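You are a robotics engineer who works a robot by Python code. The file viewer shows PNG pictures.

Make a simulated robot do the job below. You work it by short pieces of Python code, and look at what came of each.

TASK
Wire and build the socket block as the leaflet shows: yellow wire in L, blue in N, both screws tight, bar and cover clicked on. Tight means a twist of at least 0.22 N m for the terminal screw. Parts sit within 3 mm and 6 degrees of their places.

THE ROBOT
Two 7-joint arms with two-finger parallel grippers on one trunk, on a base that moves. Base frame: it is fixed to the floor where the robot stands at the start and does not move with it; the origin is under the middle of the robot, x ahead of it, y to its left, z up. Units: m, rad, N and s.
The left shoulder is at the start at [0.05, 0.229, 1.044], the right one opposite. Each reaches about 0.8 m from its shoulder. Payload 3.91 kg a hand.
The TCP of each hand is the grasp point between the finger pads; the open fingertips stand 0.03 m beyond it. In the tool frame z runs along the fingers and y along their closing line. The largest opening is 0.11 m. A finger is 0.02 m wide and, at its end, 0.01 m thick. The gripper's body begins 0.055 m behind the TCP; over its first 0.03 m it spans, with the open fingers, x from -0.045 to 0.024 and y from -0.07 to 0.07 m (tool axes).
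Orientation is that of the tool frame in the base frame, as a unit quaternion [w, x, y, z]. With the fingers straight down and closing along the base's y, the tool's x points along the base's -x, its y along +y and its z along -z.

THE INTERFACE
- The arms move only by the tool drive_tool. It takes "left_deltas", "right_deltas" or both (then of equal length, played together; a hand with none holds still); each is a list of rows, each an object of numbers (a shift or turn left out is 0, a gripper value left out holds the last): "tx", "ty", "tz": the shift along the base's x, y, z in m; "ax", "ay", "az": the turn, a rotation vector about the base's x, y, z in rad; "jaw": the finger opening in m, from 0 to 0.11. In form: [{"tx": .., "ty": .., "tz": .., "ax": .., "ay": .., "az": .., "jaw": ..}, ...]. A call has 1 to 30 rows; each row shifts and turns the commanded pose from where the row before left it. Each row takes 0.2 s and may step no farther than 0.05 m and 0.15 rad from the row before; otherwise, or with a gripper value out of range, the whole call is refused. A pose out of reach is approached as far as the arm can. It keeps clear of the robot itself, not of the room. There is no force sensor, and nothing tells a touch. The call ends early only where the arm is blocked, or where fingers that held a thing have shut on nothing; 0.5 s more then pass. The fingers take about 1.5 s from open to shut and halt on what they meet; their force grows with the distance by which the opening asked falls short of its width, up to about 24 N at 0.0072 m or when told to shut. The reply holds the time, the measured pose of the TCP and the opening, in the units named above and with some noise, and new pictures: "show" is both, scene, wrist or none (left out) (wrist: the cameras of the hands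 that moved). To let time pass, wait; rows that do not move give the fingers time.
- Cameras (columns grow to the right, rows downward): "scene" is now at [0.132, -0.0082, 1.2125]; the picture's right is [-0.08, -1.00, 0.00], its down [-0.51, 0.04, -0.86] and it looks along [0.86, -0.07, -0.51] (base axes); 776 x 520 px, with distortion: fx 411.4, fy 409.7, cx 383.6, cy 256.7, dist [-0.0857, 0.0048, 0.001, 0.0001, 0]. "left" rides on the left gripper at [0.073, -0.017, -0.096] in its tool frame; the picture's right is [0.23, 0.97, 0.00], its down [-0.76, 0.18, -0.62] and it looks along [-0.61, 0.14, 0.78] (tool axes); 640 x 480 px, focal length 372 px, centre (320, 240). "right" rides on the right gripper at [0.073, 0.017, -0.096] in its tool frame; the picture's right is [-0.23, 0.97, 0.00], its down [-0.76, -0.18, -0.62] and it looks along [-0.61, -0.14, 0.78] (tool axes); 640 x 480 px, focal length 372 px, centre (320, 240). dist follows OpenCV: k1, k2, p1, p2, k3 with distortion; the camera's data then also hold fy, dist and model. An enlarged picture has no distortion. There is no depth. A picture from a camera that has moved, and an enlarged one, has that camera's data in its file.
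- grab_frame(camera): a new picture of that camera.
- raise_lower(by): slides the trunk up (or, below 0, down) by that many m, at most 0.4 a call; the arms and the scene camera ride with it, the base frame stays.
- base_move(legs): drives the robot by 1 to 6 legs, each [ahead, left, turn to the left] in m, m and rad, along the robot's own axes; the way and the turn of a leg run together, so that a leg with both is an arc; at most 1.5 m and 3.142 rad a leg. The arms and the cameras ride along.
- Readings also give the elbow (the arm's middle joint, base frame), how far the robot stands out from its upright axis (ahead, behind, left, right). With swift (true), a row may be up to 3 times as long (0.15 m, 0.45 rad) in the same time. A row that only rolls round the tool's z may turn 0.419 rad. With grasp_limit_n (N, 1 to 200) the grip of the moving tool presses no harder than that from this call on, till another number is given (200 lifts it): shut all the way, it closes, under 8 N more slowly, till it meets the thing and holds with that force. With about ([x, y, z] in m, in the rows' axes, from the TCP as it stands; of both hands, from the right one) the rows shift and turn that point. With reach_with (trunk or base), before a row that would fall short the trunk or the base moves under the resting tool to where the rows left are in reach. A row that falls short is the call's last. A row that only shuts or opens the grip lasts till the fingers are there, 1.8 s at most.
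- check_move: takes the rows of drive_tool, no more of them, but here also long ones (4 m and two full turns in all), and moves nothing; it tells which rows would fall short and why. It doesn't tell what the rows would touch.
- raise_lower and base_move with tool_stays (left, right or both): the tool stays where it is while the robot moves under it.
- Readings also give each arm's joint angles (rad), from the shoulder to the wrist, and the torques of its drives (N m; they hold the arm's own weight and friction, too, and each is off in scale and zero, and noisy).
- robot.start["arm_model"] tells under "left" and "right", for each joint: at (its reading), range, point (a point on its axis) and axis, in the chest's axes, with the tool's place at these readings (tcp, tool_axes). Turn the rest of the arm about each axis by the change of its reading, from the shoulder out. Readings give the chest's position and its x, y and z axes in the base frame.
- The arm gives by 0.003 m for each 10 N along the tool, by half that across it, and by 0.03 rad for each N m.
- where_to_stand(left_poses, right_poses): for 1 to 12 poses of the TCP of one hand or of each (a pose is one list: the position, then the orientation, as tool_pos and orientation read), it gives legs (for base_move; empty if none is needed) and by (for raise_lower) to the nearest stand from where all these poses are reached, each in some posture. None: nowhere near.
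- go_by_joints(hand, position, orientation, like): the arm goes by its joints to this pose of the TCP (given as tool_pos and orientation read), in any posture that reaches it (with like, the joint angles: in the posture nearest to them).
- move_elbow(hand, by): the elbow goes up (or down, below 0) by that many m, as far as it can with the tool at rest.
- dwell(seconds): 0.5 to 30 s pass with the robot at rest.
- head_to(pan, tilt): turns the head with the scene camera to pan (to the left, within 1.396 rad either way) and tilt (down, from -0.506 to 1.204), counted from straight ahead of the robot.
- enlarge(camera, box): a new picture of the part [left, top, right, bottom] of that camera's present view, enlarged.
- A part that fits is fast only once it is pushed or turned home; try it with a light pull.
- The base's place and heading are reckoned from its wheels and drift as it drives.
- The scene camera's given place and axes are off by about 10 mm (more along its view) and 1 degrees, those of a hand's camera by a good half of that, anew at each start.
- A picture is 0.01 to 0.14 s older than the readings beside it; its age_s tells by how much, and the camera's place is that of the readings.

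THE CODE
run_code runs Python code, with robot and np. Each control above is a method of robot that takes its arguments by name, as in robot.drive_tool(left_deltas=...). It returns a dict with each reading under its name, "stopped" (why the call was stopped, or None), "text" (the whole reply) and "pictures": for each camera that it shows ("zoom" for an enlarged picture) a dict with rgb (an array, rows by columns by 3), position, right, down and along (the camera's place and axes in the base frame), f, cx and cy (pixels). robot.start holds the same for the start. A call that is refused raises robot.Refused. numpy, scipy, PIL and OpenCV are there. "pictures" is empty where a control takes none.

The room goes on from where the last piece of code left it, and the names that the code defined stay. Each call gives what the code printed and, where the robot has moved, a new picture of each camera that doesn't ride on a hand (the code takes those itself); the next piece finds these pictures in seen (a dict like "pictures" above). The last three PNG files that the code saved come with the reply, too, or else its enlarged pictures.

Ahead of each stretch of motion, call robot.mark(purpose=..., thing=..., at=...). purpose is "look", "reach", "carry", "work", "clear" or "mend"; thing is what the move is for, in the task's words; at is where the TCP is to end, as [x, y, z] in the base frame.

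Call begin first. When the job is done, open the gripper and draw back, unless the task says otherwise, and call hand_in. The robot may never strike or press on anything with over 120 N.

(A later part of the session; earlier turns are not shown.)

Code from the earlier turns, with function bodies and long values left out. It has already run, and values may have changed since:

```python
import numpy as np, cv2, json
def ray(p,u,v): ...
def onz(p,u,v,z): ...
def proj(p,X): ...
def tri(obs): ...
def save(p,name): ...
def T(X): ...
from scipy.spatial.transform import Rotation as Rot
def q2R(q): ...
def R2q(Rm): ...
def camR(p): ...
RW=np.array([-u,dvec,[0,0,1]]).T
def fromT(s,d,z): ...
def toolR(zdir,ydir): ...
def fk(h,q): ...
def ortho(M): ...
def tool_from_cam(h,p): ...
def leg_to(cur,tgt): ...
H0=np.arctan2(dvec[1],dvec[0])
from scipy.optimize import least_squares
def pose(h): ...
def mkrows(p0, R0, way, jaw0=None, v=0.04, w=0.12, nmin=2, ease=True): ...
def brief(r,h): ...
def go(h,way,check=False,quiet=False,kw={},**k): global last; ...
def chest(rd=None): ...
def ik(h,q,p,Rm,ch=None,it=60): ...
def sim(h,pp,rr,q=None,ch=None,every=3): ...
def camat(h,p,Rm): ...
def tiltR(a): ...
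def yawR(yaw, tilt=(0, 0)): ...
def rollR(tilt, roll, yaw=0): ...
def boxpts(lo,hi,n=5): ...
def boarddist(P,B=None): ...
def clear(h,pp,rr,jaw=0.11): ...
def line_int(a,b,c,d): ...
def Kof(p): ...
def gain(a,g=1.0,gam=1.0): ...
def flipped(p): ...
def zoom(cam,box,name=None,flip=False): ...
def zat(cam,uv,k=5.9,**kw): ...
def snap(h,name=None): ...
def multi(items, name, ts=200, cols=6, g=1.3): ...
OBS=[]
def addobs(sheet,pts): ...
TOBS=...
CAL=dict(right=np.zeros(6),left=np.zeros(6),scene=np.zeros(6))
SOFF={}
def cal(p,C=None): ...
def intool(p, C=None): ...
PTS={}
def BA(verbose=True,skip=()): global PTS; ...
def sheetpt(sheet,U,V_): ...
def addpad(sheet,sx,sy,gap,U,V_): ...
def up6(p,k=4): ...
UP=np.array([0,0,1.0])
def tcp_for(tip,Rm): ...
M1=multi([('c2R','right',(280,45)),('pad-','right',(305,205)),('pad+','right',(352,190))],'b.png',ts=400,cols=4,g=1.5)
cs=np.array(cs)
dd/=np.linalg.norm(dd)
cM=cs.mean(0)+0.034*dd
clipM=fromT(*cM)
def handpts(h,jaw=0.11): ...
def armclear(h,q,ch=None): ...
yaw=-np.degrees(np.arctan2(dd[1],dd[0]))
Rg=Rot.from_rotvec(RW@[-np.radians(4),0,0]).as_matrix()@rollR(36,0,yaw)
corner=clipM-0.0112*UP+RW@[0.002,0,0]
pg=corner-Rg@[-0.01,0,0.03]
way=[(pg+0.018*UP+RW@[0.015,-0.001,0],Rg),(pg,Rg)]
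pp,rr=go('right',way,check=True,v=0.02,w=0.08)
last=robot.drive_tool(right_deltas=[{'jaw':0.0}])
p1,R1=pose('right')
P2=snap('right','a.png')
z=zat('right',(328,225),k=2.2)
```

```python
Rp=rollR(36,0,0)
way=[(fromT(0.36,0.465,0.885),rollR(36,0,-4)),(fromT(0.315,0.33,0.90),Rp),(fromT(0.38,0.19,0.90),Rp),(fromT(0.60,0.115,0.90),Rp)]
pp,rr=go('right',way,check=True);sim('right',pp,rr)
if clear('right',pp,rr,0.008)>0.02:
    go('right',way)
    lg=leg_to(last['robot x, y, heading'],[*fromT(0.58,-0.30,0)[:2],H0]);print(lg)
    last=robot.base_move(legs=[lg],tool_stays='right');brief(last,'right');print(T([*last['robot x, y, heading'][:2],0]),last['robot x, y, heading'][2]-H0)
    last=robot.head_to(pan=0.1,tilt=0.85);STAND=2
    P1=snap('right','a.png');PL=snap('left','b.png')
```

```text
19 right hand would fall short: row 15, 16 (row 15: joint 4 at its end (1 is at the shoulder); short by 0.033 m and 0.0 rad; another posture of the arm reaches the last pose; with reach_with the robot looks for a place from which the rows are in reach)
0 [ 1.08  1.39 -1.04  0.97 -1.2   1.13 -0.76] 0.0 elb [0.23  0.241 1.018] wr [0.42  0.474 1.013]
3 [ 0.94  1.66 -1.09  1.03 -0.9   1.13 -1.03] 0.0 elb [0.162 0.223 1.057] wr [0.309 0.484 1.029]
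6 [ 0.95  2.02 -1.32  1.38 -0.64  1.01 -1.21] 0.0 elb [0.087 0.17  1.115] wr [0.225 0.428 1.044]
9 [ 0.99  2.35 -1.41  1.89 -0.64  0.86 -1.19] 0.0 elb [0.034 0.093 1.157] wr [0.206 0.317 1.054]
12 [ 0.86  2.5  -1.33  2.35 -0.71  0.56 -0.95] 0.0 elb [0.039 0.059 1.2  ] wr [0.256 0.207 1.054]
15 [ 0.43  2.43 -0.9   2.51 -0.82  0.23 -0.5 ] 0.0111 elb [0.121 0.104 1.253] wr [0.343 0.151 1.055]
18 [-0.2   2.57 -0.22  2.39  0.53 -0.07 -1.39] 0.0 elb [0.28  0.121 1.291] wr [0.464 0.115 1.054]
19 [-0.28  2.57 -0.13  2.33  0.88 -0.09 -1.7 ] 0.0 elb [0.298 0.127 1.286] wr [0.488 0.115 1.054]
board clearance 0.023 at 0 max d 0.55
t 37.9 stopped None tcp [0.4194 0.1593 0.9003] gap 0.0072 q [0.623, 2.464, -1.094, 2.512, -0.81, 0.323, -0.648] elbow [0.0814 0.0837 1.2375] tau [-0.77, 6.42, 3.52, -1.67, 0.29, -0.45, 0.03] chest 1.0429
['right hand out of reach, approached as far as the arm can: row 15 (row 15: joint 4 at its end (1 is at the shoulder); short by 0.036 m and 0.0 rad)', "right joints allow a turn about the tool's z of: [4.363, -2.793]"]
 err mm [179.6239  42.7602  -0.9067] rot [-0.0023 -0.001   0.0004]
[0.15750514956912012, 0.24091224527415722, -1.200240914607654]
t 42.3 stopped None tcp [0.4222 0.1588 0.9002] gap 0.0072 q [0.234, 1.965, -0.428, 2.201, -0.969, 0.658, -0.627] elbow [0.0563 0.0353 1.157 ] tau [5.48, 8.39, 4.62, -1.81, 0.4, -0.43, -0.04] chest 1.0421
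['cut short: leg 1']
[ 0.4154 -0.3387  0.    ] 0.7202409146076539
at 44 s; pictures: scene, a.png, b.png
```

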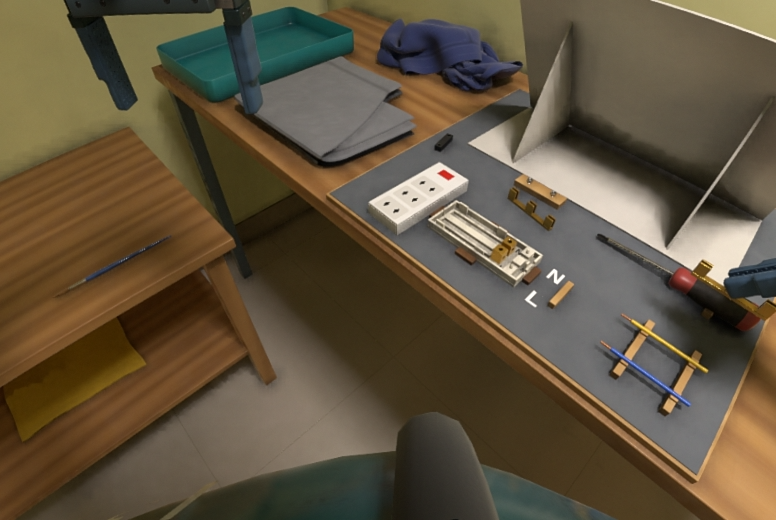

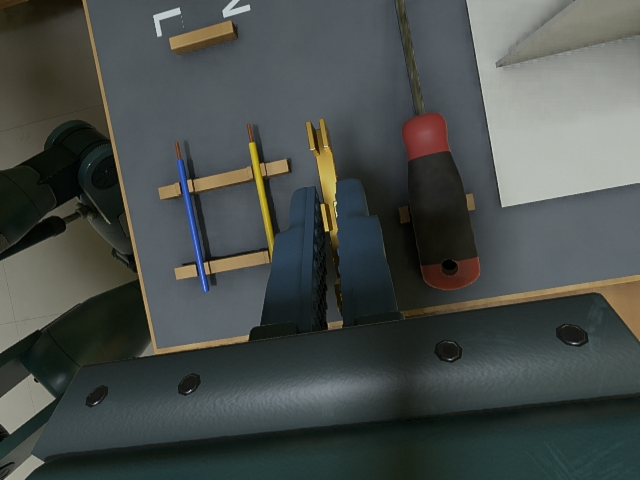

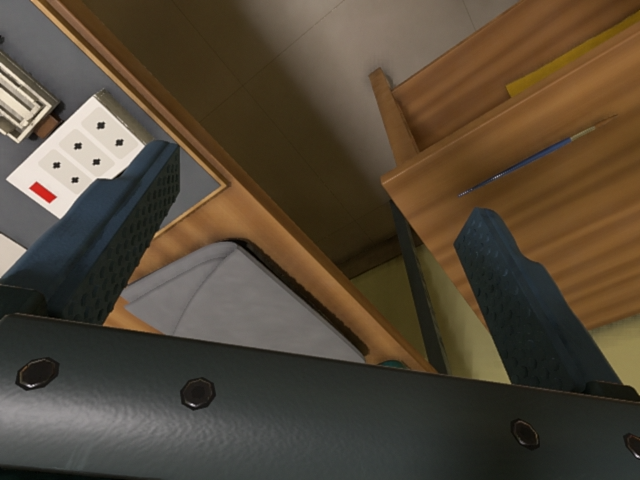

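```python
Zd=zoom('right',[320,100,590,302]);save(gain(Zd['rgb'],1.5,0.8),'a.png')
M1=multi([('ytip','right',(249,124)),('btip','right',(178,142)),('bend','right',(206,291)),('mat_nr','right',(160,348)),('pl_nr','right',(502,207)),('mat_nl','left',(222,185)),
 ('ytip','scene',(621,315)),('btip','scene',(600,343)),('bend','scene',(689,404)),('mat_nr','scene',(696,473)),('mat_nl','scene',(331,196)),('cov_fl','scene',(440,163)),
 ('cov_fl','left',(6,180)),('cov_nr','left',(96,95)),('cov_nr','scene',(395,222)),('sw','left',(42,191)),('sw','scene',(446,174)),('supp','right',(203,36))],'b.png')
```

```text
at 44 s; pictures: a.png, b.png
```

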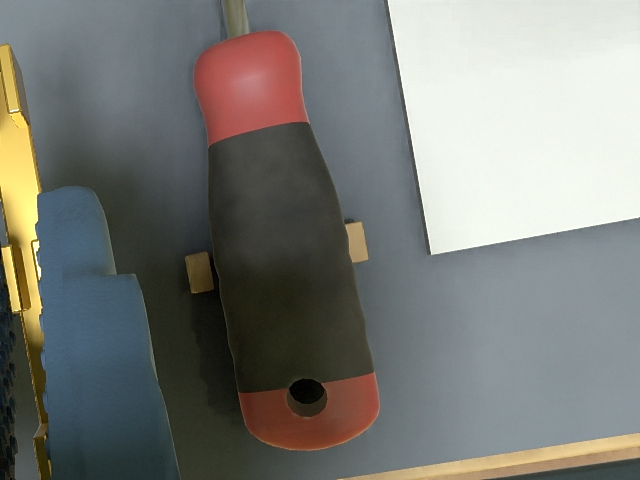

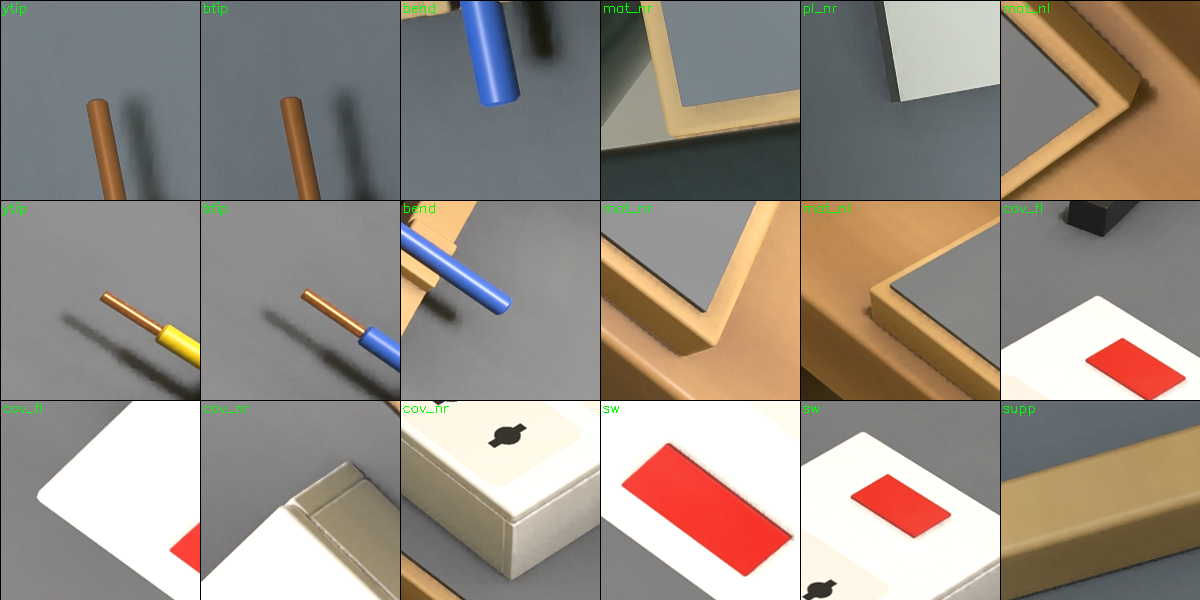

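```python
addobs(M1,[(97,101),(291,98),(500,100),(683,106),(1097,104),(103,295),(304,292),(506,308),(705,309),(890,284),(707,510),(901,506)])
_go=go
def go(h,way,check=False,quiet=False,kw={},force=False,**k):
    if not check and not force:
        p0,R0=pose(h);rows,pp,rr=mkrows(p0,R0,way,jaw0=-1,**k)
        t=robot.check_move(**{h+'_deltas':rows[:30]})['text']
        if 'every row is in reach' not in t: raise RuntimeError(t)
    return _go(h,way,check=check,quiet=quiet,kw=kw,**k)
lg=leg_to(last['robot x, y, heading'],[*fromT(0.58,-0.30,0)[:2],H0]);print(lg)
last=robot.base_move(legs=[lg],tool_stays='right');brief(last,'right');print(T([*last['robot x, y, heading'][:2],0]),last['robot x, y, heading'][2]-H0)
STAND=3
```

```text
[0.09631656409741499, 0.14341046808103505, -0.7202409146076539]
t 50.3 stopped None tcp [0.4163 0.1579 0.9007] gap 0.0072 q [-0.941, 2.328, 0.747, 1.789, -0.572, 0.841, -1.19] elbow [ 0.1362 -0.0635  1.1633] tau [12.08, 2.71, 5.58, -2.29, 0.52, -0.26, 0.03] chest 1.0419
[ 0.5764 -0.302   0.    ] -0.0017590853923460381
at 50 s; pictures: scene
```

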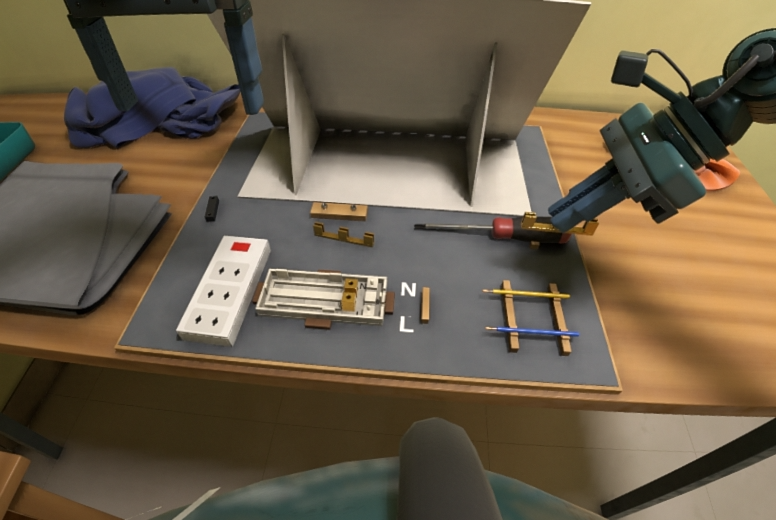

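```python
S5=seen['scene']
tgt=fromT(0.62,0.115,0.90)
pp,rr=go('right',[(tgt,Rp),(fromT(0.685,0.11,0.835),Rp)],check=True)
q0=np.array(last['right_joint angles']);cp,cR=chest()
for seed in ([1.6,0.4,-1.3,1.6,-1.3,0.8,-0.4],[1.0,0.4,-1.0,1.6,-1.0,0.8,-0.4],[2.0,0.4,-2.0,1.6,-1.0,0.8,-0.8]):
    q1,e=ik('right',seed,tgt,Rp);print(np.round(q1,2),e)
    for f in np.linspace(0,1,9):
        x,Rx,P,A=fk('right',q0+(q1-q0)*f);X=cp+cR@x;hp=X+handpts('right',0.008)@(cR@Rx).T
        print('  ',np.round(T(X),3),np.round(RW.T@cR@Rx[:,2],2),'elb',np.round(T(cp+cR@P[3]),2),'minz',round(hp[:,2].min(),3),'brd',round(boarddist(hp),3))
```

```text
9 right hand would fall short: row 5, 6, 7, 8, 9 (row 5: joint 1, 2 at its end (1 is at the shoulder); short by 0.022 m and 0.0 rad; another posture of the arm reaches the last pose; with reach_with the robot looks for a place from which the rows are in reach)
[ 1.58  0.49 -1.54  1.85 -1.4   0.99 -0.26] 2.2382559805888677e-07
   [0.415 0.159 0.899] [-0.59 -0.   -0.81] elb [ 0.13 -0.06  1.16] minz 0.869 brd 0.087
   [0.292 0.17  0.925] [-0.52  0.22 -0.82] elb [ 0.09 -0.14  1.16] minz 0.894 brd 0.123
   [0.215 0.154 0.922] [-0.52  0.36 -0.77] elb [ 0.05 -0.2   1.13] minz 0.892 brd 0.217
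   [0.2   0.143 0.894] [-0.58  0.42 -0.69] elb [ 0.04 -0.23  1.06] minz 0.864 brd 0.253
   [0.248 0.152 0.866] [-0.69  0.4  -0.6 ] elb [ 0.04 -0.22  0.99] minz 0.837 brd 0.231
   [0.341 0.168 0.86 ] [-0.8   0.3  -0.53] elb [ 0.07 -0.16  0.95] minz 0.832 brd 0.158
   [0.454 0.169 0.878] [-0.84  0.14 -0.53] elb [ 0.11 -0.09  0.94] minz 0.85 brd 0.073
   [0.555 0.146 0.898] [-0.77  0.   -0.64] elb [ 0.16 -0.02  0.97] minz 0.869 brd 0.078
   [0.62  0.115 0.9  ] [-0.59  0.   -0.81] elb [0.22 0.03 1.05] minz 0.87 brd 0.133
[ 1.43  0.48 -1.37  1.85 -1.51  1.12 -0.24] 9.935795300088926e-08
   [0.415 0.159 0.899] [-0.59 -0.   -0.81] elb [ 0.13 -0.06  1.16] minz 0.869 brd 0.087
   [0.294 0.168 0.923] [-0.52  0.21 -0.83] elb [ 0.09 -0.14  1.16] minz 0.892 brd 0.121
   [0.217 0.151 0.919] [-0.51  0.33 -0.79] elb [ 0.05 -0.2   1.12] minz 0.888 brd 0.213
   [0.199 0.137 0.889] [-0.57  0.38 -0.73] elb [ 0.04 -0.23  1.06] minz 0.859 brd 0.251
   [0.241 0.143 0.858] [-0.67  0.36 -0.65] elb [ 0.04 -0.22  0.99] minz 0.828 brd 0.235
   [0.328 0.159 0.848] [-0.77  0.27 -0.58] elb [ 0.07 -0.17  0.94] minz 0.819 brd 0.169
   [0.438 0.164 0.863] [-0.81  0.13 -0.57] elb [ 0.11 -0.1   0.92] minz 0.834 brd 0.084
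   [0.543 0.147 0.888] [-0.75  0.01 -0.66] elb [ 0.16 -0.02  0.95] minz 0.858 brd 0.076
   [0.62  0.115 0.9  ] [-0.59  0.   -0.81] elb [0.22 0.03 1.01] minz 0.87 brd 0.133
[ 2.    0.41 -2.04  1.85 -0.96  0.61 -0.47] 1.3873323946787286e-07
   [0.415 0.159 0.899] [-0.59 -0.   -0.81] elb [ 0.13 -0.06  1.16] minz 0.869 brd 0.087
   [0.285 0.175 0.932] [-0.54  0.27 -0.79] elb [ 0.08 -0.15  1.17] minz 0.901 brd 0.136
   [0.21  0.162 0.93 ] [-0.56  0.45 -0.69] elb [ 0.05 -0.21  1.12] minz 0.902 brd 0.232
   [0.212 0.16  0.904] [-0.65  0.52 -0.55] elb [ 0.04 -0.23  1.05] minz 0.877 brd 0.257
   [0.286 0.177 0.888] [-0.78  0.48 -0.4 ] elb [ 0.05 -0.2   0.99] minz 0.863 brd 0.203
   [0.404 0.188 0.9  ] [-0.9   0.31 -0.31] elb [ 0.08 -0.13  0.96] minz 0.872 brd 0.115
   [0.524 0.167 0.923] [-0.93  0.1  -0.36] elb [ 0.12 -0.05  0.98] minz 0.899 brd 0.057
   [0.606 0.128 0.923] [-0.83 -0.05 -0.56] elb [0.18 0.01 1.06] minz 0.895 brd 0.094
   [0.62  0.115 0.9  ] [-0.59 -0.   -0.81] elb [0.24 0.02 1.16] minz 0.87 brd 0.133
at 50 s; pictures: scene
```

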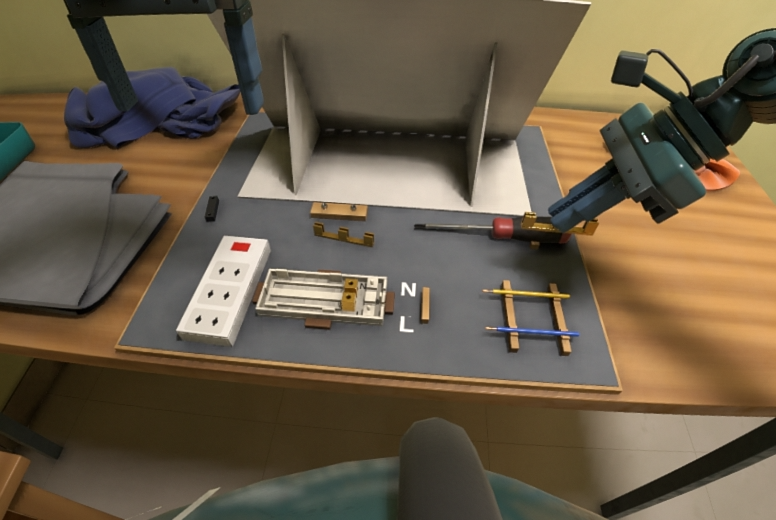

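```python
def jpath(h,q0,q1,jaw=0.01):
    cp,cR=chest();Xs=[];mz=9;bd=9
    for f in np.linspace(0,1,21):
        x,Rx,P,A=fk(h,q0+(q1-q0)*f);X=cp+cR@x;hp=X+handpts(h,jaw)@(cR@Rx).T;Xs.append(X);mz=min(mz,hp[:,2].min());bd=min(bd,boarddist(hp))
    Xs=np.array(Xs);a=Xs[-1]-Xs[0];t=np.clip((Xs-Xs[0])@a/(a@a),0,1)
    return np.round([np.linalg.norm(Xs-Xs[0]-t[:,None]*a,axis=1).max(),mz,bd],3)
for pos in ((0.62,0.09,0.91),(0.60,0.07,0.91),(0.58,0.06,0.92),(0.55,0.07,0.92),(0.55,0.05,0.92)):
  for seed in ([1.6,0.4,-1.3,1.6,-1.3,0.8,-0.4],[1.9,0.4,-1.8,1.6,-1.0,0.8,-0.6]):
    q1,e=ik('right',seed,fromT(*pos),Rp);print(pos,np.round(q1,2),jpath('right',q0,q1))
M1=multi([('ytip','scene',(482,292)),('btip','scene',(486,328)),('mat_nr','scene',(617,385)),('mat_nl','scene',(120,345)),('mat_fr','scene',(540,127)),('pl_nr','scene',(531,213))]+
 [(n,'right',uv) for n,uv in (('ytip',(249,118)),('btip',(178,137)),('mat_nr',(160,343)),('pl_nr',(502,201)))]+[('sw','scene',(240,246)),('bend','scene',(579,335))],'b.png')
PL=snap('left','a.png')
```

```text
(0.62, 0.09, 0.91) [ 1.61  0.51 -1.55  1.95 -1.42  0.98 -0.17] [0.208 0.843 0.076]
(0.62, 0.09, 0.91) [ 1.97  0.46 -1.95  1.95 -1.11  0.66 -0.3 ] [0.208 0.869 0.063]
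(0.6, 0.07, 0.91) [ 1.61  0.59 -1.54  2.05 -1.44  0.97 -0.13] [0.198 0.849 0.082]
(0.6, 0.07, 0.91) [ 2.01  0.53 -1.97  2.05 -1.14  0.64 -0.27] [0.2   0.869 0.079]
(0.58, 0.06, 0.92) [ 1.63  0.66 -1.52  2.12 -1.41  1.   -0.14] [0.192 0.861 0.083]
(0.58, 0.06, 0.92) [ 2.03  0.61 -1.96  2.12 -1.13  0.67 -0.28] [0.195 0.869 0.081]
(0.55, 0.07, 0.92) [ 1.6   0.76 -1.49  2.12 -1.36  1.03 -0.25] [0.194 0.864 0.083]
(0.55, 0.07, 0.92) [ 2.01  0.71 -1.95  2.12 -1.1   0.73 -0.38] [0.196 0.869 0.082]
(0.55, 0.05, 0.92) [ 1.61  0.78 -1.5   2.19 -1.38  1.02 -0.18] [0.187 0.867 0.084]
(0.55, 0.05, 0.92) [ 2.04  0.72 -1.97  2.19 -1.13  0.7  -0.32] [0.191 0.869 0.082]
at 50 s; pictures: b.png, a.png
```

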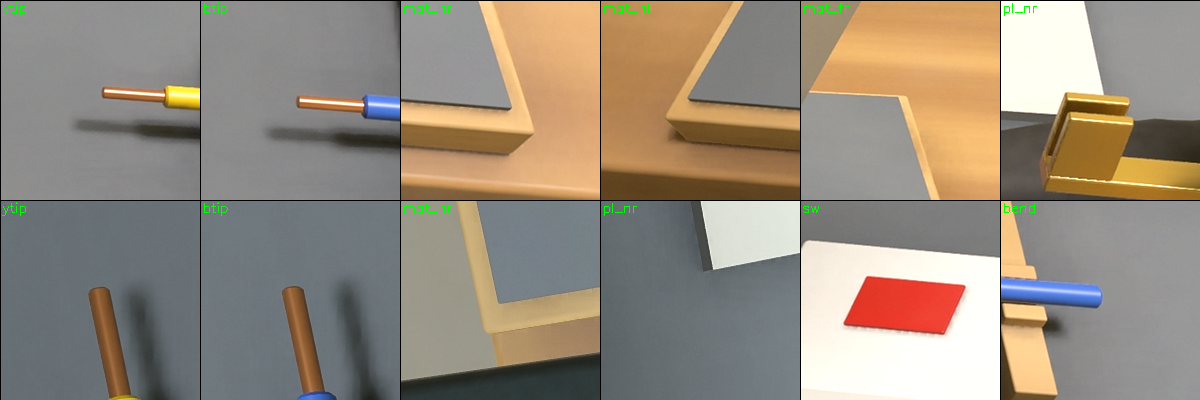

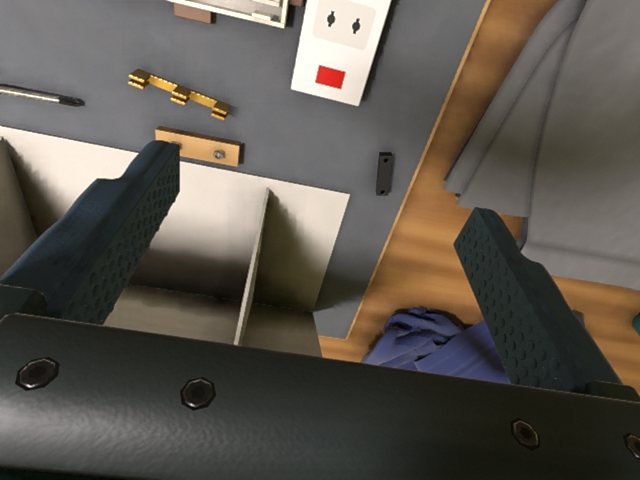

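```python
addobs(M1,[(103,92),(297,102),(511,107),(688,98),(898,96),(99,289),(292,288),(498,303),(712,270),(905,305),(1100,297)])
q1,e=ik('right',[1.75,0.68,-1.65,2.14,-1.33,0.9,-0.18],fromT(0.57,0.055,0.92),Rp);print(q1,jpath('right',q0,q1))
last=robot.go_by_joints(hand='right',position=[float(x) for x in fromT(0.57,0.055,0.92)],orientation=R2q(Rp),like=[float(x) for x in q1]);brief(last,'right')
P1=snap('right','a.png')
```

```text
[ 1.7521  0.7013 -1.6552  2.1484 -1.3357  0.9016 -0.1723] [0.191 0.869 0.083]
Traceback (most recent call last):
  File "code35", line 4, in <module>
    last=robot.go_by_joints(hand='right',position=[float(x) for x in fromT(0.57,0.055,0.92)],orientation=R2q(Rp),like=[float(x) for x in q1]);brief(last,'right')
Refused: it found no way there; nothing moved
at 50 s; pictures: scene
```

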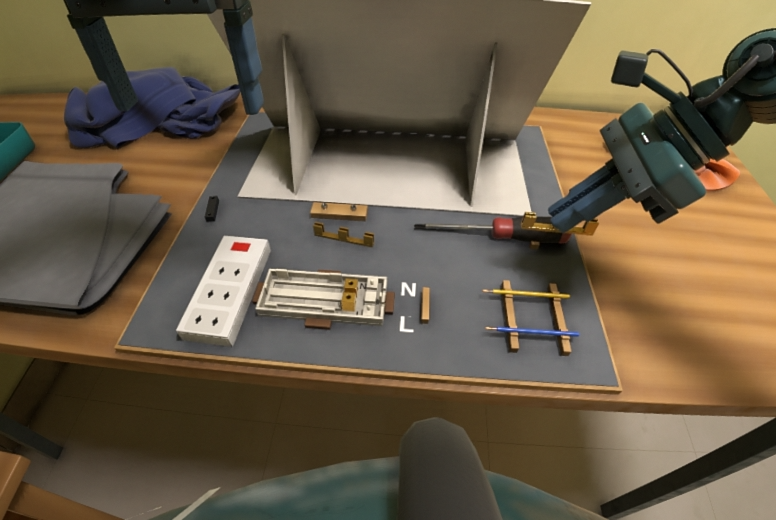

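```python
done=False
for pos in ((0.58,0.06,0.92),(0.55,0.04,0.93),(0.55,0.03,0.96),(0.50,0.02,0.93),(0.45,0.02,0.93),(0.36,0.06,0.92),(0.30,0.10,0.91)):
  for seed in ([1.9,0.6,-1.9,2.1,-1.0,0.8,-0.4],[1.6,0.6,-1.45,2.1,-1.3,0.9,-0.3]):
    q1,e=ik('right',seed,fromT(*pos),Rp);jp=jpath('right',q0,q1);print(pos,np.round(q1,2),jp)
    if e>1e-3 or jp[1]<0.855 or jp[2]<0.05: continue
    try:
        last=robot.go_by_joints(hand='right',position=[float(x) for x in fromT(*pos)],orientation=R2q(Rp),like=[float(x) for x in q1]);brief(last,'right');done=True;break
    except robot.Refused as ex: print('  ',ex)
  if done: break
```

```text
(0.58, 0.06, 0.92) [ 2.01  0.61 -1.94  2.12 -1.15  0.69 -0.26] [0.195 0.869 0.081]
   it found no way there; nothing moved
(0.58, 0.06, 0.92) [ 1.65  0.67 -1.55  2.12 -1.39  0.98 -0.14] [0.193 0.863 0.083]
   it found no way there; nothing moved
(0.55, 0.04, 0.93) [ 2.05  0.74 -1.94  2.22 -1.14  0.72 -0.28] [0.188 0.869 0.083]
   it found no way there; nothing moved
(0.55, 0.04, 0.93) [ 1.67  0.78 -1.52  2.22 -1.35  1.   -0.15] [0.184 0.869 0.084]
   it found no way there; nothing moved
(0.55, 0.03, 0.96) [ 2.11  0.76 -1.88  2.24 -1.07  0.78 -0.26] [0.186 0.869 0.083]
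   it found no way there; nothing moved
(0.55, 0.03, 0.96) [ 1.73  0.78 -1.47  2.24 -1.28  1.04 -0.12] [0.18  0.869 0.084]
   it found no way there; nothing moved
(0.5, 0.02, 0.93) [ 2.07  0.95 -1.95  2.33 -1.12  0.8  -0.37] [0.185 0.869 0.085]
   it found no way there; nothing moved
(0.5, 0.02, 0.93) [ 1.65  0.99 -1.48  2.33 -1.29  1.04 -0.26] [0.178 0.869 0.086]
t 55.9 stopped None tcp [0.5003 0.0201 0.9293] gap 0.0072 q [1.602, 0.983, -1.438, 2.33, -1.302, 1.061, -0.248] elbow [ 0.099  -0.066   1.0495] tau [8.97, -0.17, 4.98, -0.8, 0.12, -0.78, 0.01] chest 1.0415
at 56 s; pictures: scene
```

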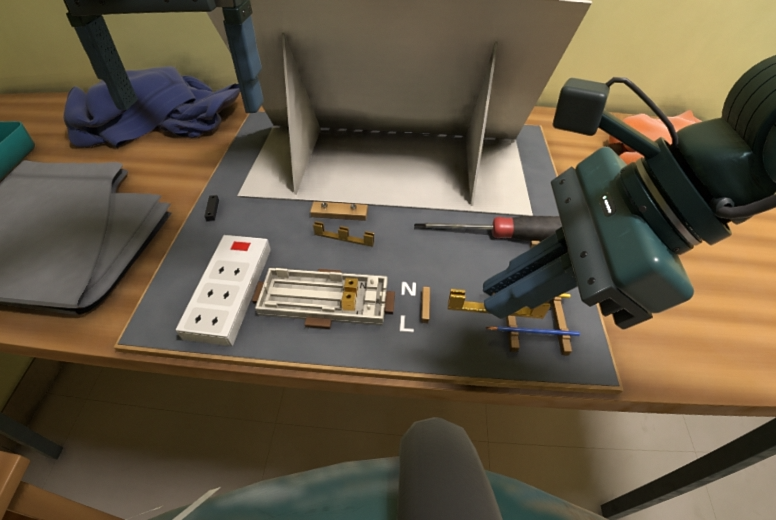

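```python
_pc={}
def toolposes():
    k=last['t']
    if _pc.get('k')!=k: _pc.update(k=k,v={h:pose(h) for h in('left','right')})
    return _pc['v']
def zoom(cam,box,name=None,flip=False,g=None):
    p=robot.enlarge(camera=cam,box=[int(round(b)) for b in box])['pictures']['zoom']
    p['cam']=cam;p['stand']=STAND;p['tool']=toolposes()
    if flip: p=flipped(p)
    if name: save(gain(p['rgb'],g,0.85) if g else p,name)
    return p
def zon(cam,X,k=5.9,**kw):
    p=snap(cam);return zat(cam,proj(cal(p),X),k=k,**kw)
ZB=zoom('scene',[255,252,395,346],'a.png')
ZS=zoom('scene',[432,262,563,350],'b.png',g=1.3)
P1=snap('right')
pr=lambda n:proj(cal(P1),PTS[(n,1)]+RW@[0.005,0,0])
M1=multi([('ytip','right',pr('ytip')),('btip','right',pr('btip')),('R:s1','right',(317,135))],'c.png',ts=400)
```

```text
at 56 s; pictures: a.png, b.png, c.png
```

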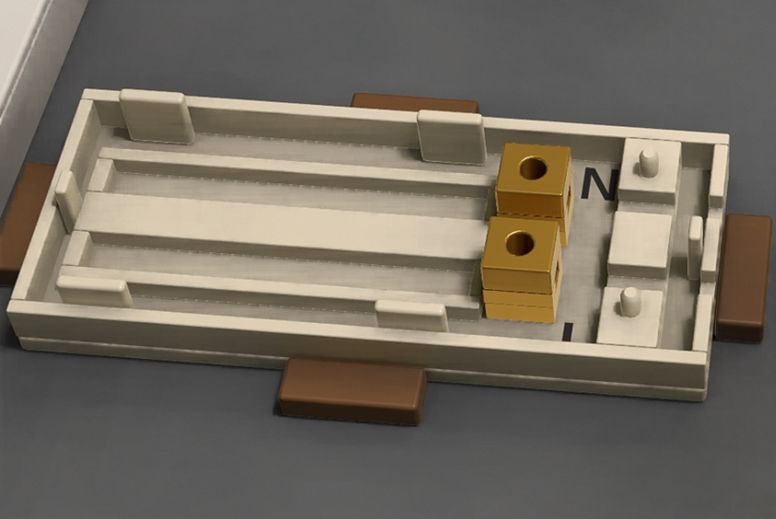

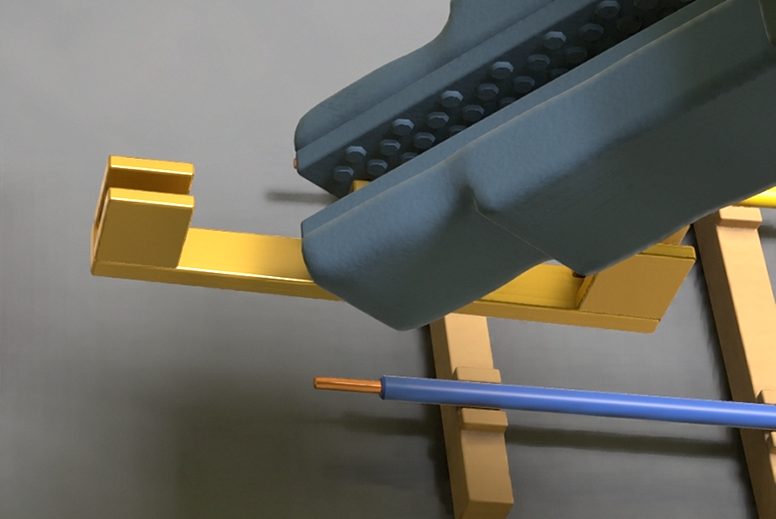

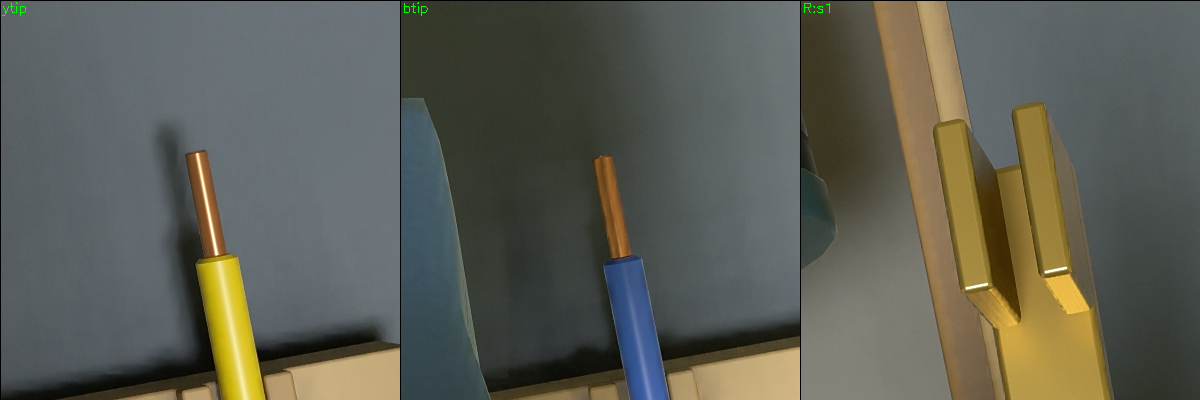

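```python
addobs(M1,[(196,152),(603,157),(1002.5,198.3)]);MS1=M1
OBS.append(('R:s1',ZS,151,177));OBS.append(('btip',ZS,314,383))
for n,uv in dict(Nhole=(533,168),Lhole=(519,243),pegN=(648,154),pegL=(630,293),b_fl=(83,88),b_fr=(730,134),b_nl=(7,310),b_nr=(709,364)).items(): OBS.append((n,ZB,*uv))
go('right',[(fromT(0.615,0.105,0.895),Rp)])
P1=snap('right','a.png')
ZR=zoom('right',[190,0,440,188],'b.png',g=1.3)
```

```text
t 57.3 stopped None tcp [0.6161 0.1082 0.8933] gap 0.0072 q [1.548, 0.511, -1.527, 1.885, -1.44, 0.995, -0.239] elbow [0.2148 0.034  1.0361] tau [13.53, 0.03, 6.06, -0.08, 0.1, -0.68, 0.05] chest 1.0418
["right joints allow a turn about the tool's z of: [4.538, -2.618]"]
 err mm [-0.265   1.5936 -1.8287] rot [-0.001  -0.0009 -0.002 ]
at 57 s; pictures: scene, a.png, b.png
```

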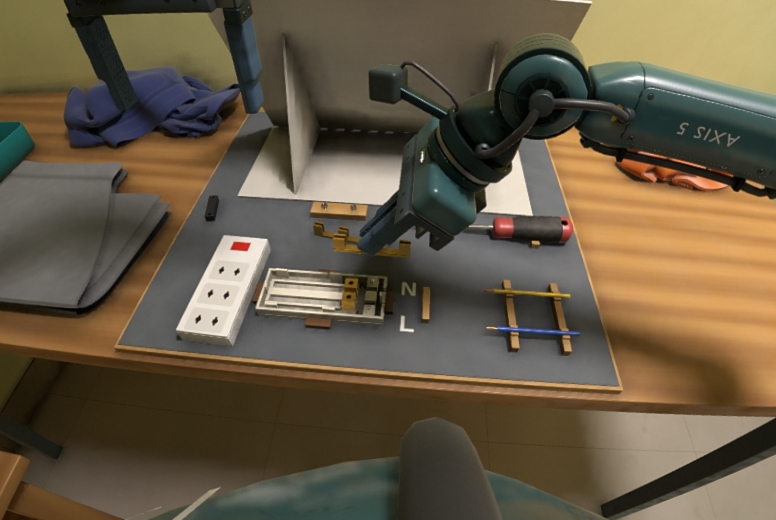

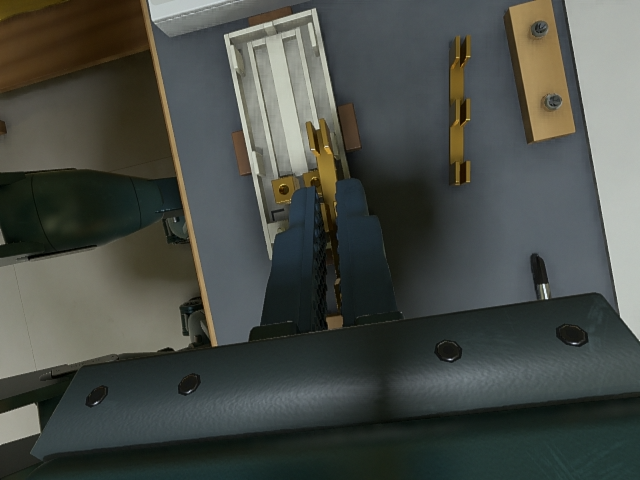

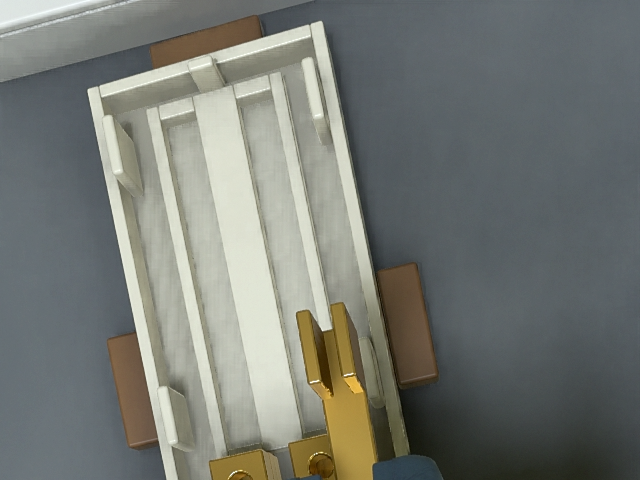

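```python
ZE=zoom('right',[216,0,324,81],'a.png',g=1.2)
M1=multi([('Lhole','right',(284,189)),('scrL','right',(541,27)),('scrR','right',(555,101)),('s2L','right',(464,46)),('s2R','right',(463,172)),('dtip','right',(536,255)),
 ('Lhole','scene',(349,296)),('scrL','scene',(324,205)),('scrR','scene',(353,207)),('s2L','scene',(318,225)),('s2R','scene',(369,235)),('dtip','scene',(415,226)),
 ('R:s1','scene',(339,237)),('scrL','left',(218,155)),('sw','left',(330,77)),('s2L','left',(220,113)),('s2R','left',(137,82)),('dtip','left',(82,102))],'b.png')
ZB2=zoom('scene',[255,252,395,346],'c.png')
```

```text
at 57 s; pictures: a.png, b.png, c.png
```

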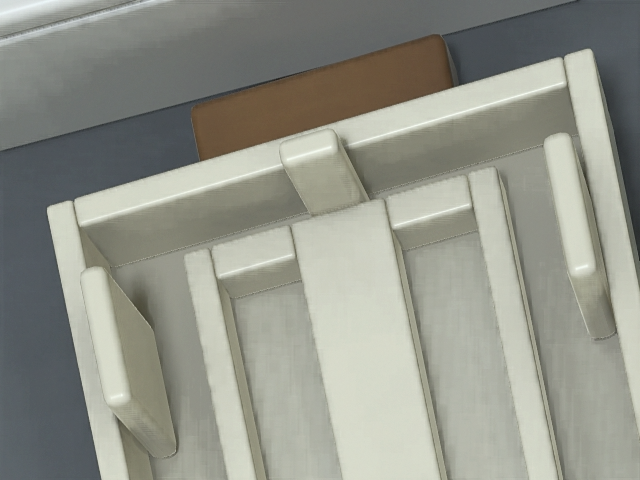

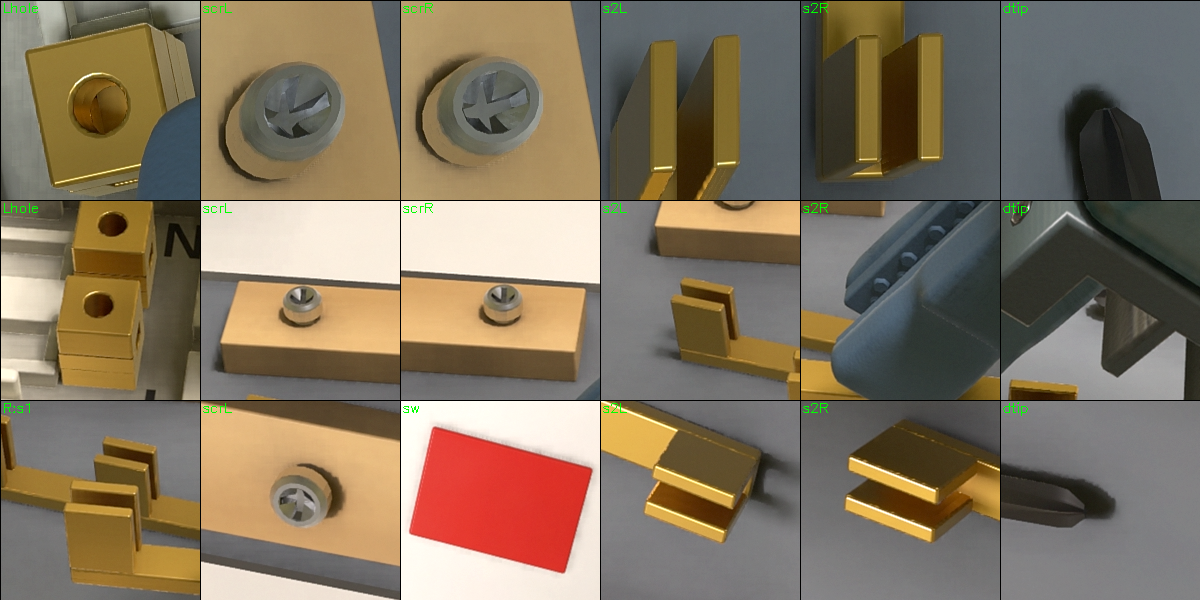

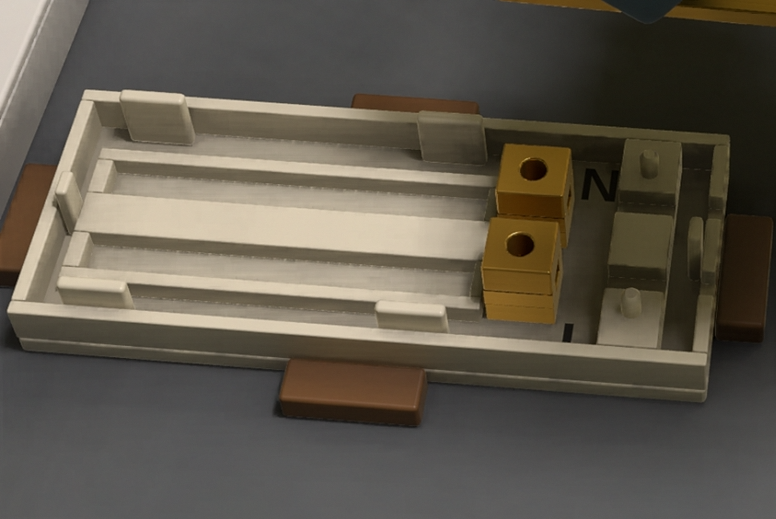

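```python
addobs(M1,[(99,104),(300,104),(498,99),(694,103),(899.8,98),(98,304),(303,296),(504,295),(702.5,293.8),(101.3,498),(297,502),(501,499.5),(689.3,503),(891.3,499.8)])
for n,uv in dict(b_nl=(47,206),b_fl=(591,48),cN_n=(391,231),cN_f=(473,206),cL_n=(216,281),cL_f=(296,257),rib_f=(497,167),cN_floor=(478,232)).items(): OBS.append((n,ZE,*uv))
for n,uv in dict(b_nl=(7,311),b_fl=(83,89),cN_n=(104,193),cN_f=(116,160),cL_n=(77,267),cL_f=(89,233),rib_f=(102,149),cN_floor=(124,173)).items(): OBS.append((n,ZB2,*uv))
OBS.append(('Nhole',ZR,321.5,465))
from scipy.sparse import lil_matrix
REF=3;CC=fromT(0.6,0.1,0)
def BA(verbose=True,skip=(),show=None):
    global PTS
    from collections import Counter
    obs=[o for o in OBS if o[0][:3] not in('sa+','sb+','sa-','sb-') and o[0] not in skip]
    def wide(n):
        ds=[]
        for o in obs:
            if o[0]==n:
                d=ray(cal(o[1]),*o[2:4])[1]
                if n[1]==':': d=o[1]['tool']['right' if n[0]=='R' else 'left'][1].T@d
                ds.append(d)
        ds=np.array(ds);return (ds@ds.T).min()<0.99
    names=[n for n in Counter(o[0] for o in obs) if wide(n)];obs=[o for o in obs if o[0] in names]
    stands=sorted({o[1]['stand'] for o in obs}-{REF});n0=20+3*len(stands)
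    def init(n):
        if n in PTS: return PTS[n]
        oo=[o for o in obs if o[0]==n];L_=[]
        for o in oo:
            q=cal(o[1])
            if n[1]==':':
                tp,tR=o[1]['tool']['right' if n[0]=='R' else 'left'];q['position']=tR.T@(q['position']-tp)
                for k in('right','down','along'): q[k]=tR.T@q[k]
            L_.append((q,o[2],o[3]))
        return tri(L_)[0]
    x0=np.r_[CAL['right'],CAL['left'],CAL['scene'],-0.0003,0.0008,np.ravel([SOFF.get(s,np.zeros(3)) for s in stands]),np.ravel([init(n) for n in names])]
    cams=['right','left','scene'];ci=np.array([cams.index(o[1]['cam']) for o in obs]);pi=np.array([names.index(o[0]) for o in obs])
    si=np.array([stands.index(o[1]['stand']) if (o[1]['stand']!=REF and o[0][1]!=':') else len(stands) for o in obs])
    Fs=np.array([[-1,-1] if o[1].get('flip') else [1,1] for o in obs])
    for o in obs: cal(o[1])
    RC=np.array([o[1]['_R'] for o in obs]);PC=np.array([o[1]['position'] for o in obs]);ff=np.array([o[1]['f'] for o in obs])
    xy=np.array([[(o[2]-o[1]['cx'])/o[1]['f'],(o[3]-o[1]['cy'])/o[1].get('fy',o[1]['f'])] for o in obs])*Fs
    TP=np.array([o[1]['tool']['right' if o[0][0]=='R' else 'left'][0] if o[0][1]==':' else np.zeros(3) for o in obs])
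    TR=np.array([o[1]['tool']['right' if o[0][0]=='R' else 'left'][1] if o[0][1]==':' else np.eye(3) for o in obs])
    def res(x,show=False):
        C=x[:18].reshape(3,6);S=np.r_[x[20:n0],0,0,0].reshape(-1,3)[si];X=x[n0:].reshape(-1,3)[pi]
        X=np.einsum('nij,nj->ni',TR,X)+TP
        X=Rot.from_rotvec(np.c_[0*S[:,:2],S[:,2]]).apply(X-CC)+CC+np.c_[S[:,:2],0*S[:,2]]
        Y=Rot.from_rotvec(C[ci,:3]).inv().apply(np.einsum('nji,nj->ni',RC,X-PC)-C[ci,3:])
        e=(Y[:,:2]/Y[:,2:]-xy)*ff[:,None]
        r_=[(C/np.array([[.008]*3+[.004,.004,.008]]*2+[[.015]*3+[.008,.008,.014]])).ravel(),[x[18]/0.0005,(x[19]-0.0008)/0.0005],x[20:n0]/0.03,(e/np.hypot(1.2,ff*0.00008/Y[:,2])[:,None]).ravel()]
        if show:
            for o,ee in zip(obs,e):
                if np.abs(ee).max()>show: print(o[0],o[1]['stand'],o[1]['cam'],np.round(ee,1))
        Cd=dict(zip(cams,C))
        for z,sx,sy,gap,U,V_ in TOBS:
            ee=proj(intool(z,Cd),[sx*(0.01+x[18]),sy*(gap/2+x[19]),0.03])-[U,V_];r_.append(ee/2.5)
            if show and np.abs(ee).max()>show: print('pad',z['cam'],sx,sy,gap,np.round(ee,1))
        return np.concatenate(r_)
    s=least_squares(res,x0,x_scale=0.001,max_nfev=15);s=least_squares(res,s.x,loss='soft_l1',f_scale=1.5,x_scale=0.001,max_nfev=25);x=s.x
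    CAL.update(right=x[:6],left=x[6:12],scene=x[12:18]);sd=np.sqrt(np.diag(np.linalg.inv(s.jac.T@s.jac)))
    for i,k in enumerate(stands): SOFF[k]=x[20+3*i:23+3*i]
    PTS={n:x[n0+3*i:n0+3+3*i] for i,n in enumerate(names)}
    if verbose:
        res(x,4);print('cost',round(s.cost,1),len(s.fun)-len(x),'pad',x[18:20]*1e3)
        for i,k in enumerate(cams): print(k,np.round(CAL[k]*1e3,2),np.round(sd[6*i:6*i+6]*1e3,2))
        for i,n in enumerate(names):
            if show is None or n in show: print(n,PTS[n] if n[1]==':' else T(PTS[n]),np.round(sd[n0+3*i:n0+3+3*i]*1e3,2))
BA();print(SOFF)
```

```text
clipR 1 right [0.  4.2]
mat_fr 1 right [1.2 6.3]
ytip 3 right [-5.   1.6]
ytip 3 right [5.7 0.1]
R:s1 3 scene [1.2 8.2]
pad left -1 1 0.1099 [-0.8 -5.2]
cost 71.4 107 pad [-0.3007  0.7819]
right [  9.74  -4.86  -1.68  -3.59  -2.46 -13.66] [1.06 0.69 0.71 0.15 0.18 0.36]
left [ -9.81 -14.64  -2.57  -1.28  -5.49   2.23] [1.36 1.53 1.17 0.27 0.24 0.32]
scene [ 0.22  1.75 -6.25 -0.23 -1.26  3.15] [1.01 0.79 0.72 0.44 0.65 0.36]
brd_br [0.4228 0.4449 0.7982] [0.36 0.28 0.6 ]
ytip [0.5011 0.1077 0.8039] [0.17 0.19 0.45]
btip [0.5003 0.0577 0.8037] [0.16 0.18 0.45]
brd_tl [0.8418 0.2919 1.0569] [0.56 0.56 0.47]
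mat_fr [0.3714 0.4999 0.7918] [0.41 0.27 0.45]
mat_nr [0.3638 0.0086 0.7916] [0.21 0.2  0.53]
mat_nl [0.8961 0.0006 0.7904] [0.6  0.35 0.84]
Nhole [0.6501 0.0948 0.8143] [0.27 0.23 0.6 ]
Lhole [0.6498 0.0757 0.8142] [0.15 0.16 0.51]
clipR [0.4464 0.4714 0.8109] [0.39 0.25 0.38]
bend [0.4005 0.0591 0.804 ] [0.23 0.21 0.55]
sw [0.7932 0.1373 0.8124] [0.42 0.28 0.71]
R:s1 [0.0264 0.0005 0.0412] [0.31 0.15 0.63]
b_fl [0.7514 0.1128 0.805 ] [0.29 0.23 0.59]
b_nl [0.7503 0.0551 0.8053] [0.2  0.24 0.52]
scrL [0.7075 0.2294 0.8076] [0.41 0.24 0.69]
scrR [0.6679 0.2305 0.8068] [0.49 0.31 0.95]
s2L [0.7067 0.188  0.8103] [0.31 0.17 0.62]
s2R [0.6398 0.1766 0.8104] [0.23 0.24 0.85]
cN_n [0.7412 0.0891 0.8007] [0.24 0.25 0.61]
cN_f [0.7413 0.0979 0.8008] [0.28 0.26 0.65]
cL_n [0.7411 0.07   0.8005] [0.23 0.27 0.6 ]
cL_f [0.7414 0.0788 0.8004] [0.23 0.25 0.59]
rib_f [0.7451 0.101  0.8   ] [0.27 0.24 0.62]
cN_floor [0.7406 0.0975 0.797 ] [0.31 0.29 0.7 ]
{1: array([ 0.0002, -0.0012, -0.0084]), 2: array([ 0.0001,  0.0002, -0.0029])}
at 57 s; pictures: none, as the robot has not moved
```

```python
ax=PTS['mat_nr']-PTS['mat_nl'];ax[2]=0;ax/=np.linalg.norm(ax)
RB=np.array([ax,np.cross(UP,ax),UP]).T
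OB=(PTS['Nhole']+PTS['Lhole'])/2;OB[2]=0.7912
def B(X): return RB.T@(np.array(X)-OB)*1e3
def fB(x,y,z): return OB+RB@np.array([x,y,z])/1e3
np.set_printoptions(precision=3)
for n in PTS:
    if n[1]!=':': print(n,np.round(B(PTS[n]),1),end='; ')
print()
for n,uv,z in (('b_fr',(730,135),14),('b_nr',(709,365),14),('cNr_n',(486,214),9),('cLr_f',(473,256),9),('cLr_n',(468,292),9),('tabF1',(418,113),20),('tabF2',(484,117),20),('tabN1',(378,302),20),('tabN2',(447,305),20),('pegN',(648,155),19),('pegL',(630,294),19),('t_fl',(503,144),23),('t_nr',(553,272),23)):
    print(n,np.round(B(onz(cal(ZB2),*uv,0.7912+z/1e3)),1))
def tl(z,h):
    if z['cam']==h: return intool(z)
    q=cal(z);tp,tR=z['tool'][h];q['position']=tR.T@(q['position']-tp)
    for k in('right','down','along'): q[k]=tR.T@q[k]
    return q
def stripR(a): return np.array([[-np.cos(a),0,-np.sin(a)],[0,1,0],[np.sin(a),0,-np.cos(a)]]).T
def fitstrip(ob,x0,h='right'):
    def res(x): return np.concatenate([proj(tl(z,h),np.array([x[0],x[3],x[1]])+stripR(x[2])@np.array(m)/1e3)-[U,V_] for m,z,U,V_ in ob]+[[x[3]/0.0001]])
    s=least_squares(res,[*x0,0],x_scale=0.001);print(s.x[[0,3,1]]*1e3,np.degrees(s.x[2]),np.round(s.fun,1));return s.x
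ob=[((-40,4,0),ZS,109,155),((-28,4,0),ZS,193,164),((-28,-4,0),ZS,194,199),((-40,-4,0),ZS,108,190),((-40,-4,-19),ZS,91,275),((40,-4,-19),ZS,654,333),((40,-4,0),ZS,696,251)]
ob2=[(m,*sheetpt(MS1,*uv)) for m,uv in (((-40,-4,0),(931,124)),((-40,4,0),(1045,101)),((-28,4,0),(1073,273)),((-28,-4,0),(961,295)),((-28,4,-16),(1089,310)))]
xs=fitstrip(ob+ob2,[0,0.02,0.63]);fitstrip(ob,[0,0.02,0.63]);fitstrip(ob2,[0,0.02,0.63])
print('from grasp',R1.T@(clipM-p1)*1e3)
```

```text
brd_br [232.5 356.2   7. ]; ytip [149.2  20.2  12.7]; btip [149.2 -29.8  12.5]; brd_tl [-188.8  209.5  265.7]; mat_fr [284.7 410.4   0.6]; mat_nr [284.9 -80.9   0.4]; mat_nl [-247.4  -80.9   -0.8]; Nhole [-0.1  9.5 23.1]; Lhole [ 0.1 -9.5 23. ]; clipR [209.3 383.   19.7]; bend [249.1 -29.9  12.8]; sw [-142.4   54.2   21.2]; b_fl [-101.    29.1   13.8]; b_nl [-100.8  -28.7   14.1]; scrL [-55.4 145.   16.4]; scrR [-15.8 145.5  15.6]; s2L [-55.2 103.6  19.1]; s2R [11.5 91.2 19.2]; cN_n [-91.2   5.2   9.5]; cN_f [-91.2  14.    9.6]; cL_n [-91.4 -13.9   9.3]; cL_f [-91.5  -5.1   9.2]; rib_f [-94.9  17.1   8.8]; cN_floor [-90.5  13.6   5.8]; 
b_fr [39.3 29.  14. ]
b_nr [ 39.8 -28.8  14. ]
cNr_n [-10.2   7.3   9. ]
cLr_f [-11.2  -3.6   9. ]
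cLr_n [-10.9 -12.6   9. ]
tabF1 [-26.5  24.2  20. ]
tabF2 [-12.5  24.4  20. ]
tabN1 [-26.1 -23.9  20. ]
tabN2 [-12.5 -23.4  20. ]
pegN [23.  18.1 19. ]
pegL [ 23.  -16.9  19. ]
t_fl [-6.9 15.2 23. ]
t_nr [  7.7 -15.8  23. ]
[-0.849  0.537 20.65 ] 34.92894763819501 [ 2.1 -2.2  4.1 -3.   5.   8.6  3.6  9.2  0.7  1.3  0.9 -1.6  4.1  4.9 -3.3 -2.5 -3.4 -5.8  1.1 -2.6 -0.7  0.3  8.6 -0.9  5.4]
[ 0.351  0.071 20.106] 34.908106117646795 [-1.5 -4.9  0.8 -5.6  1.7  6.1 -0.   6.6 -2.9 -0.9 -0.8 -3.5  2.4  2.6  0.7]
[-2.692  0.047 24.841] 34.99625929357932 [-1.1  2.6 -4.5  0.1 -0.9 -1.9  0.6  0.3  6.1 -1.1  0.5]
from grasp [ 0.485  0.475 23.456]
at 57 s; pictures: none, as the robot has not moved
```

```python
def rotB(v): return Rot.from_rotvec(RB@np.radians(v)).as_matrix()
def tool_for(Xobj,Robj,p_in,R_in):
    Rt=Robj@R_in.T;return Xobj-Rt@p_in,Rt
sp=np.array([0.0002,0,0.022]);sR=stripR(np.radians(35))
way=[tool_for(fB(-50,9.5,52),RB,sp,sR),tool_for(fB(-51,9.5,34.5),RB,sp,sR)]
robot.mark(purpose='carry',thing='brass contact strip',at=[float(x) for x in tool_for(fB(-51,9.5,23),RB,sp,sR)[0]])
go('right',way,v=0.025)
ZB=zon('scene',fB(-51,5,20),name='a.png',g=1.2);ZR=zat('right',(317,135),name='b.png',g=1.2)
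z,U,V_=sheetpt(M1,681,360);a=onz(cal(sheetpt(M1,671,301)[0]),*sheetpt(M1,671,301)[1:],0.8103)
for hh in (16,17,18,19): print(hh,proj(cal(z),a-hh*1e-3*UP)-[U,V_])
```

```text
t 58.7 stopped None tcp [0.688 0.097 0.847] gap 0.0072 q [1.489, 0.278, -1.606, 1.756, -1.581, 0.925, -0.136] elbow [0.283 0.051 1.018] tau [13.58, -0.97, 6.97, 0.01, 0.2, -0.54, 0.02] chest 1.0418
["right joints allow a turn about the tool's z of: [3.142, -2.793]"]
 err mm [1.423 0.716 2.824] rot [ 0.    -0.002  0.002]
16 [-1.18  -7.994]
17 [-0.642 -4.882]
18 [-0.105 -1.779]
19 [0.43  1.316]
at 59 s; pictures: scene, a.png, b.png
```

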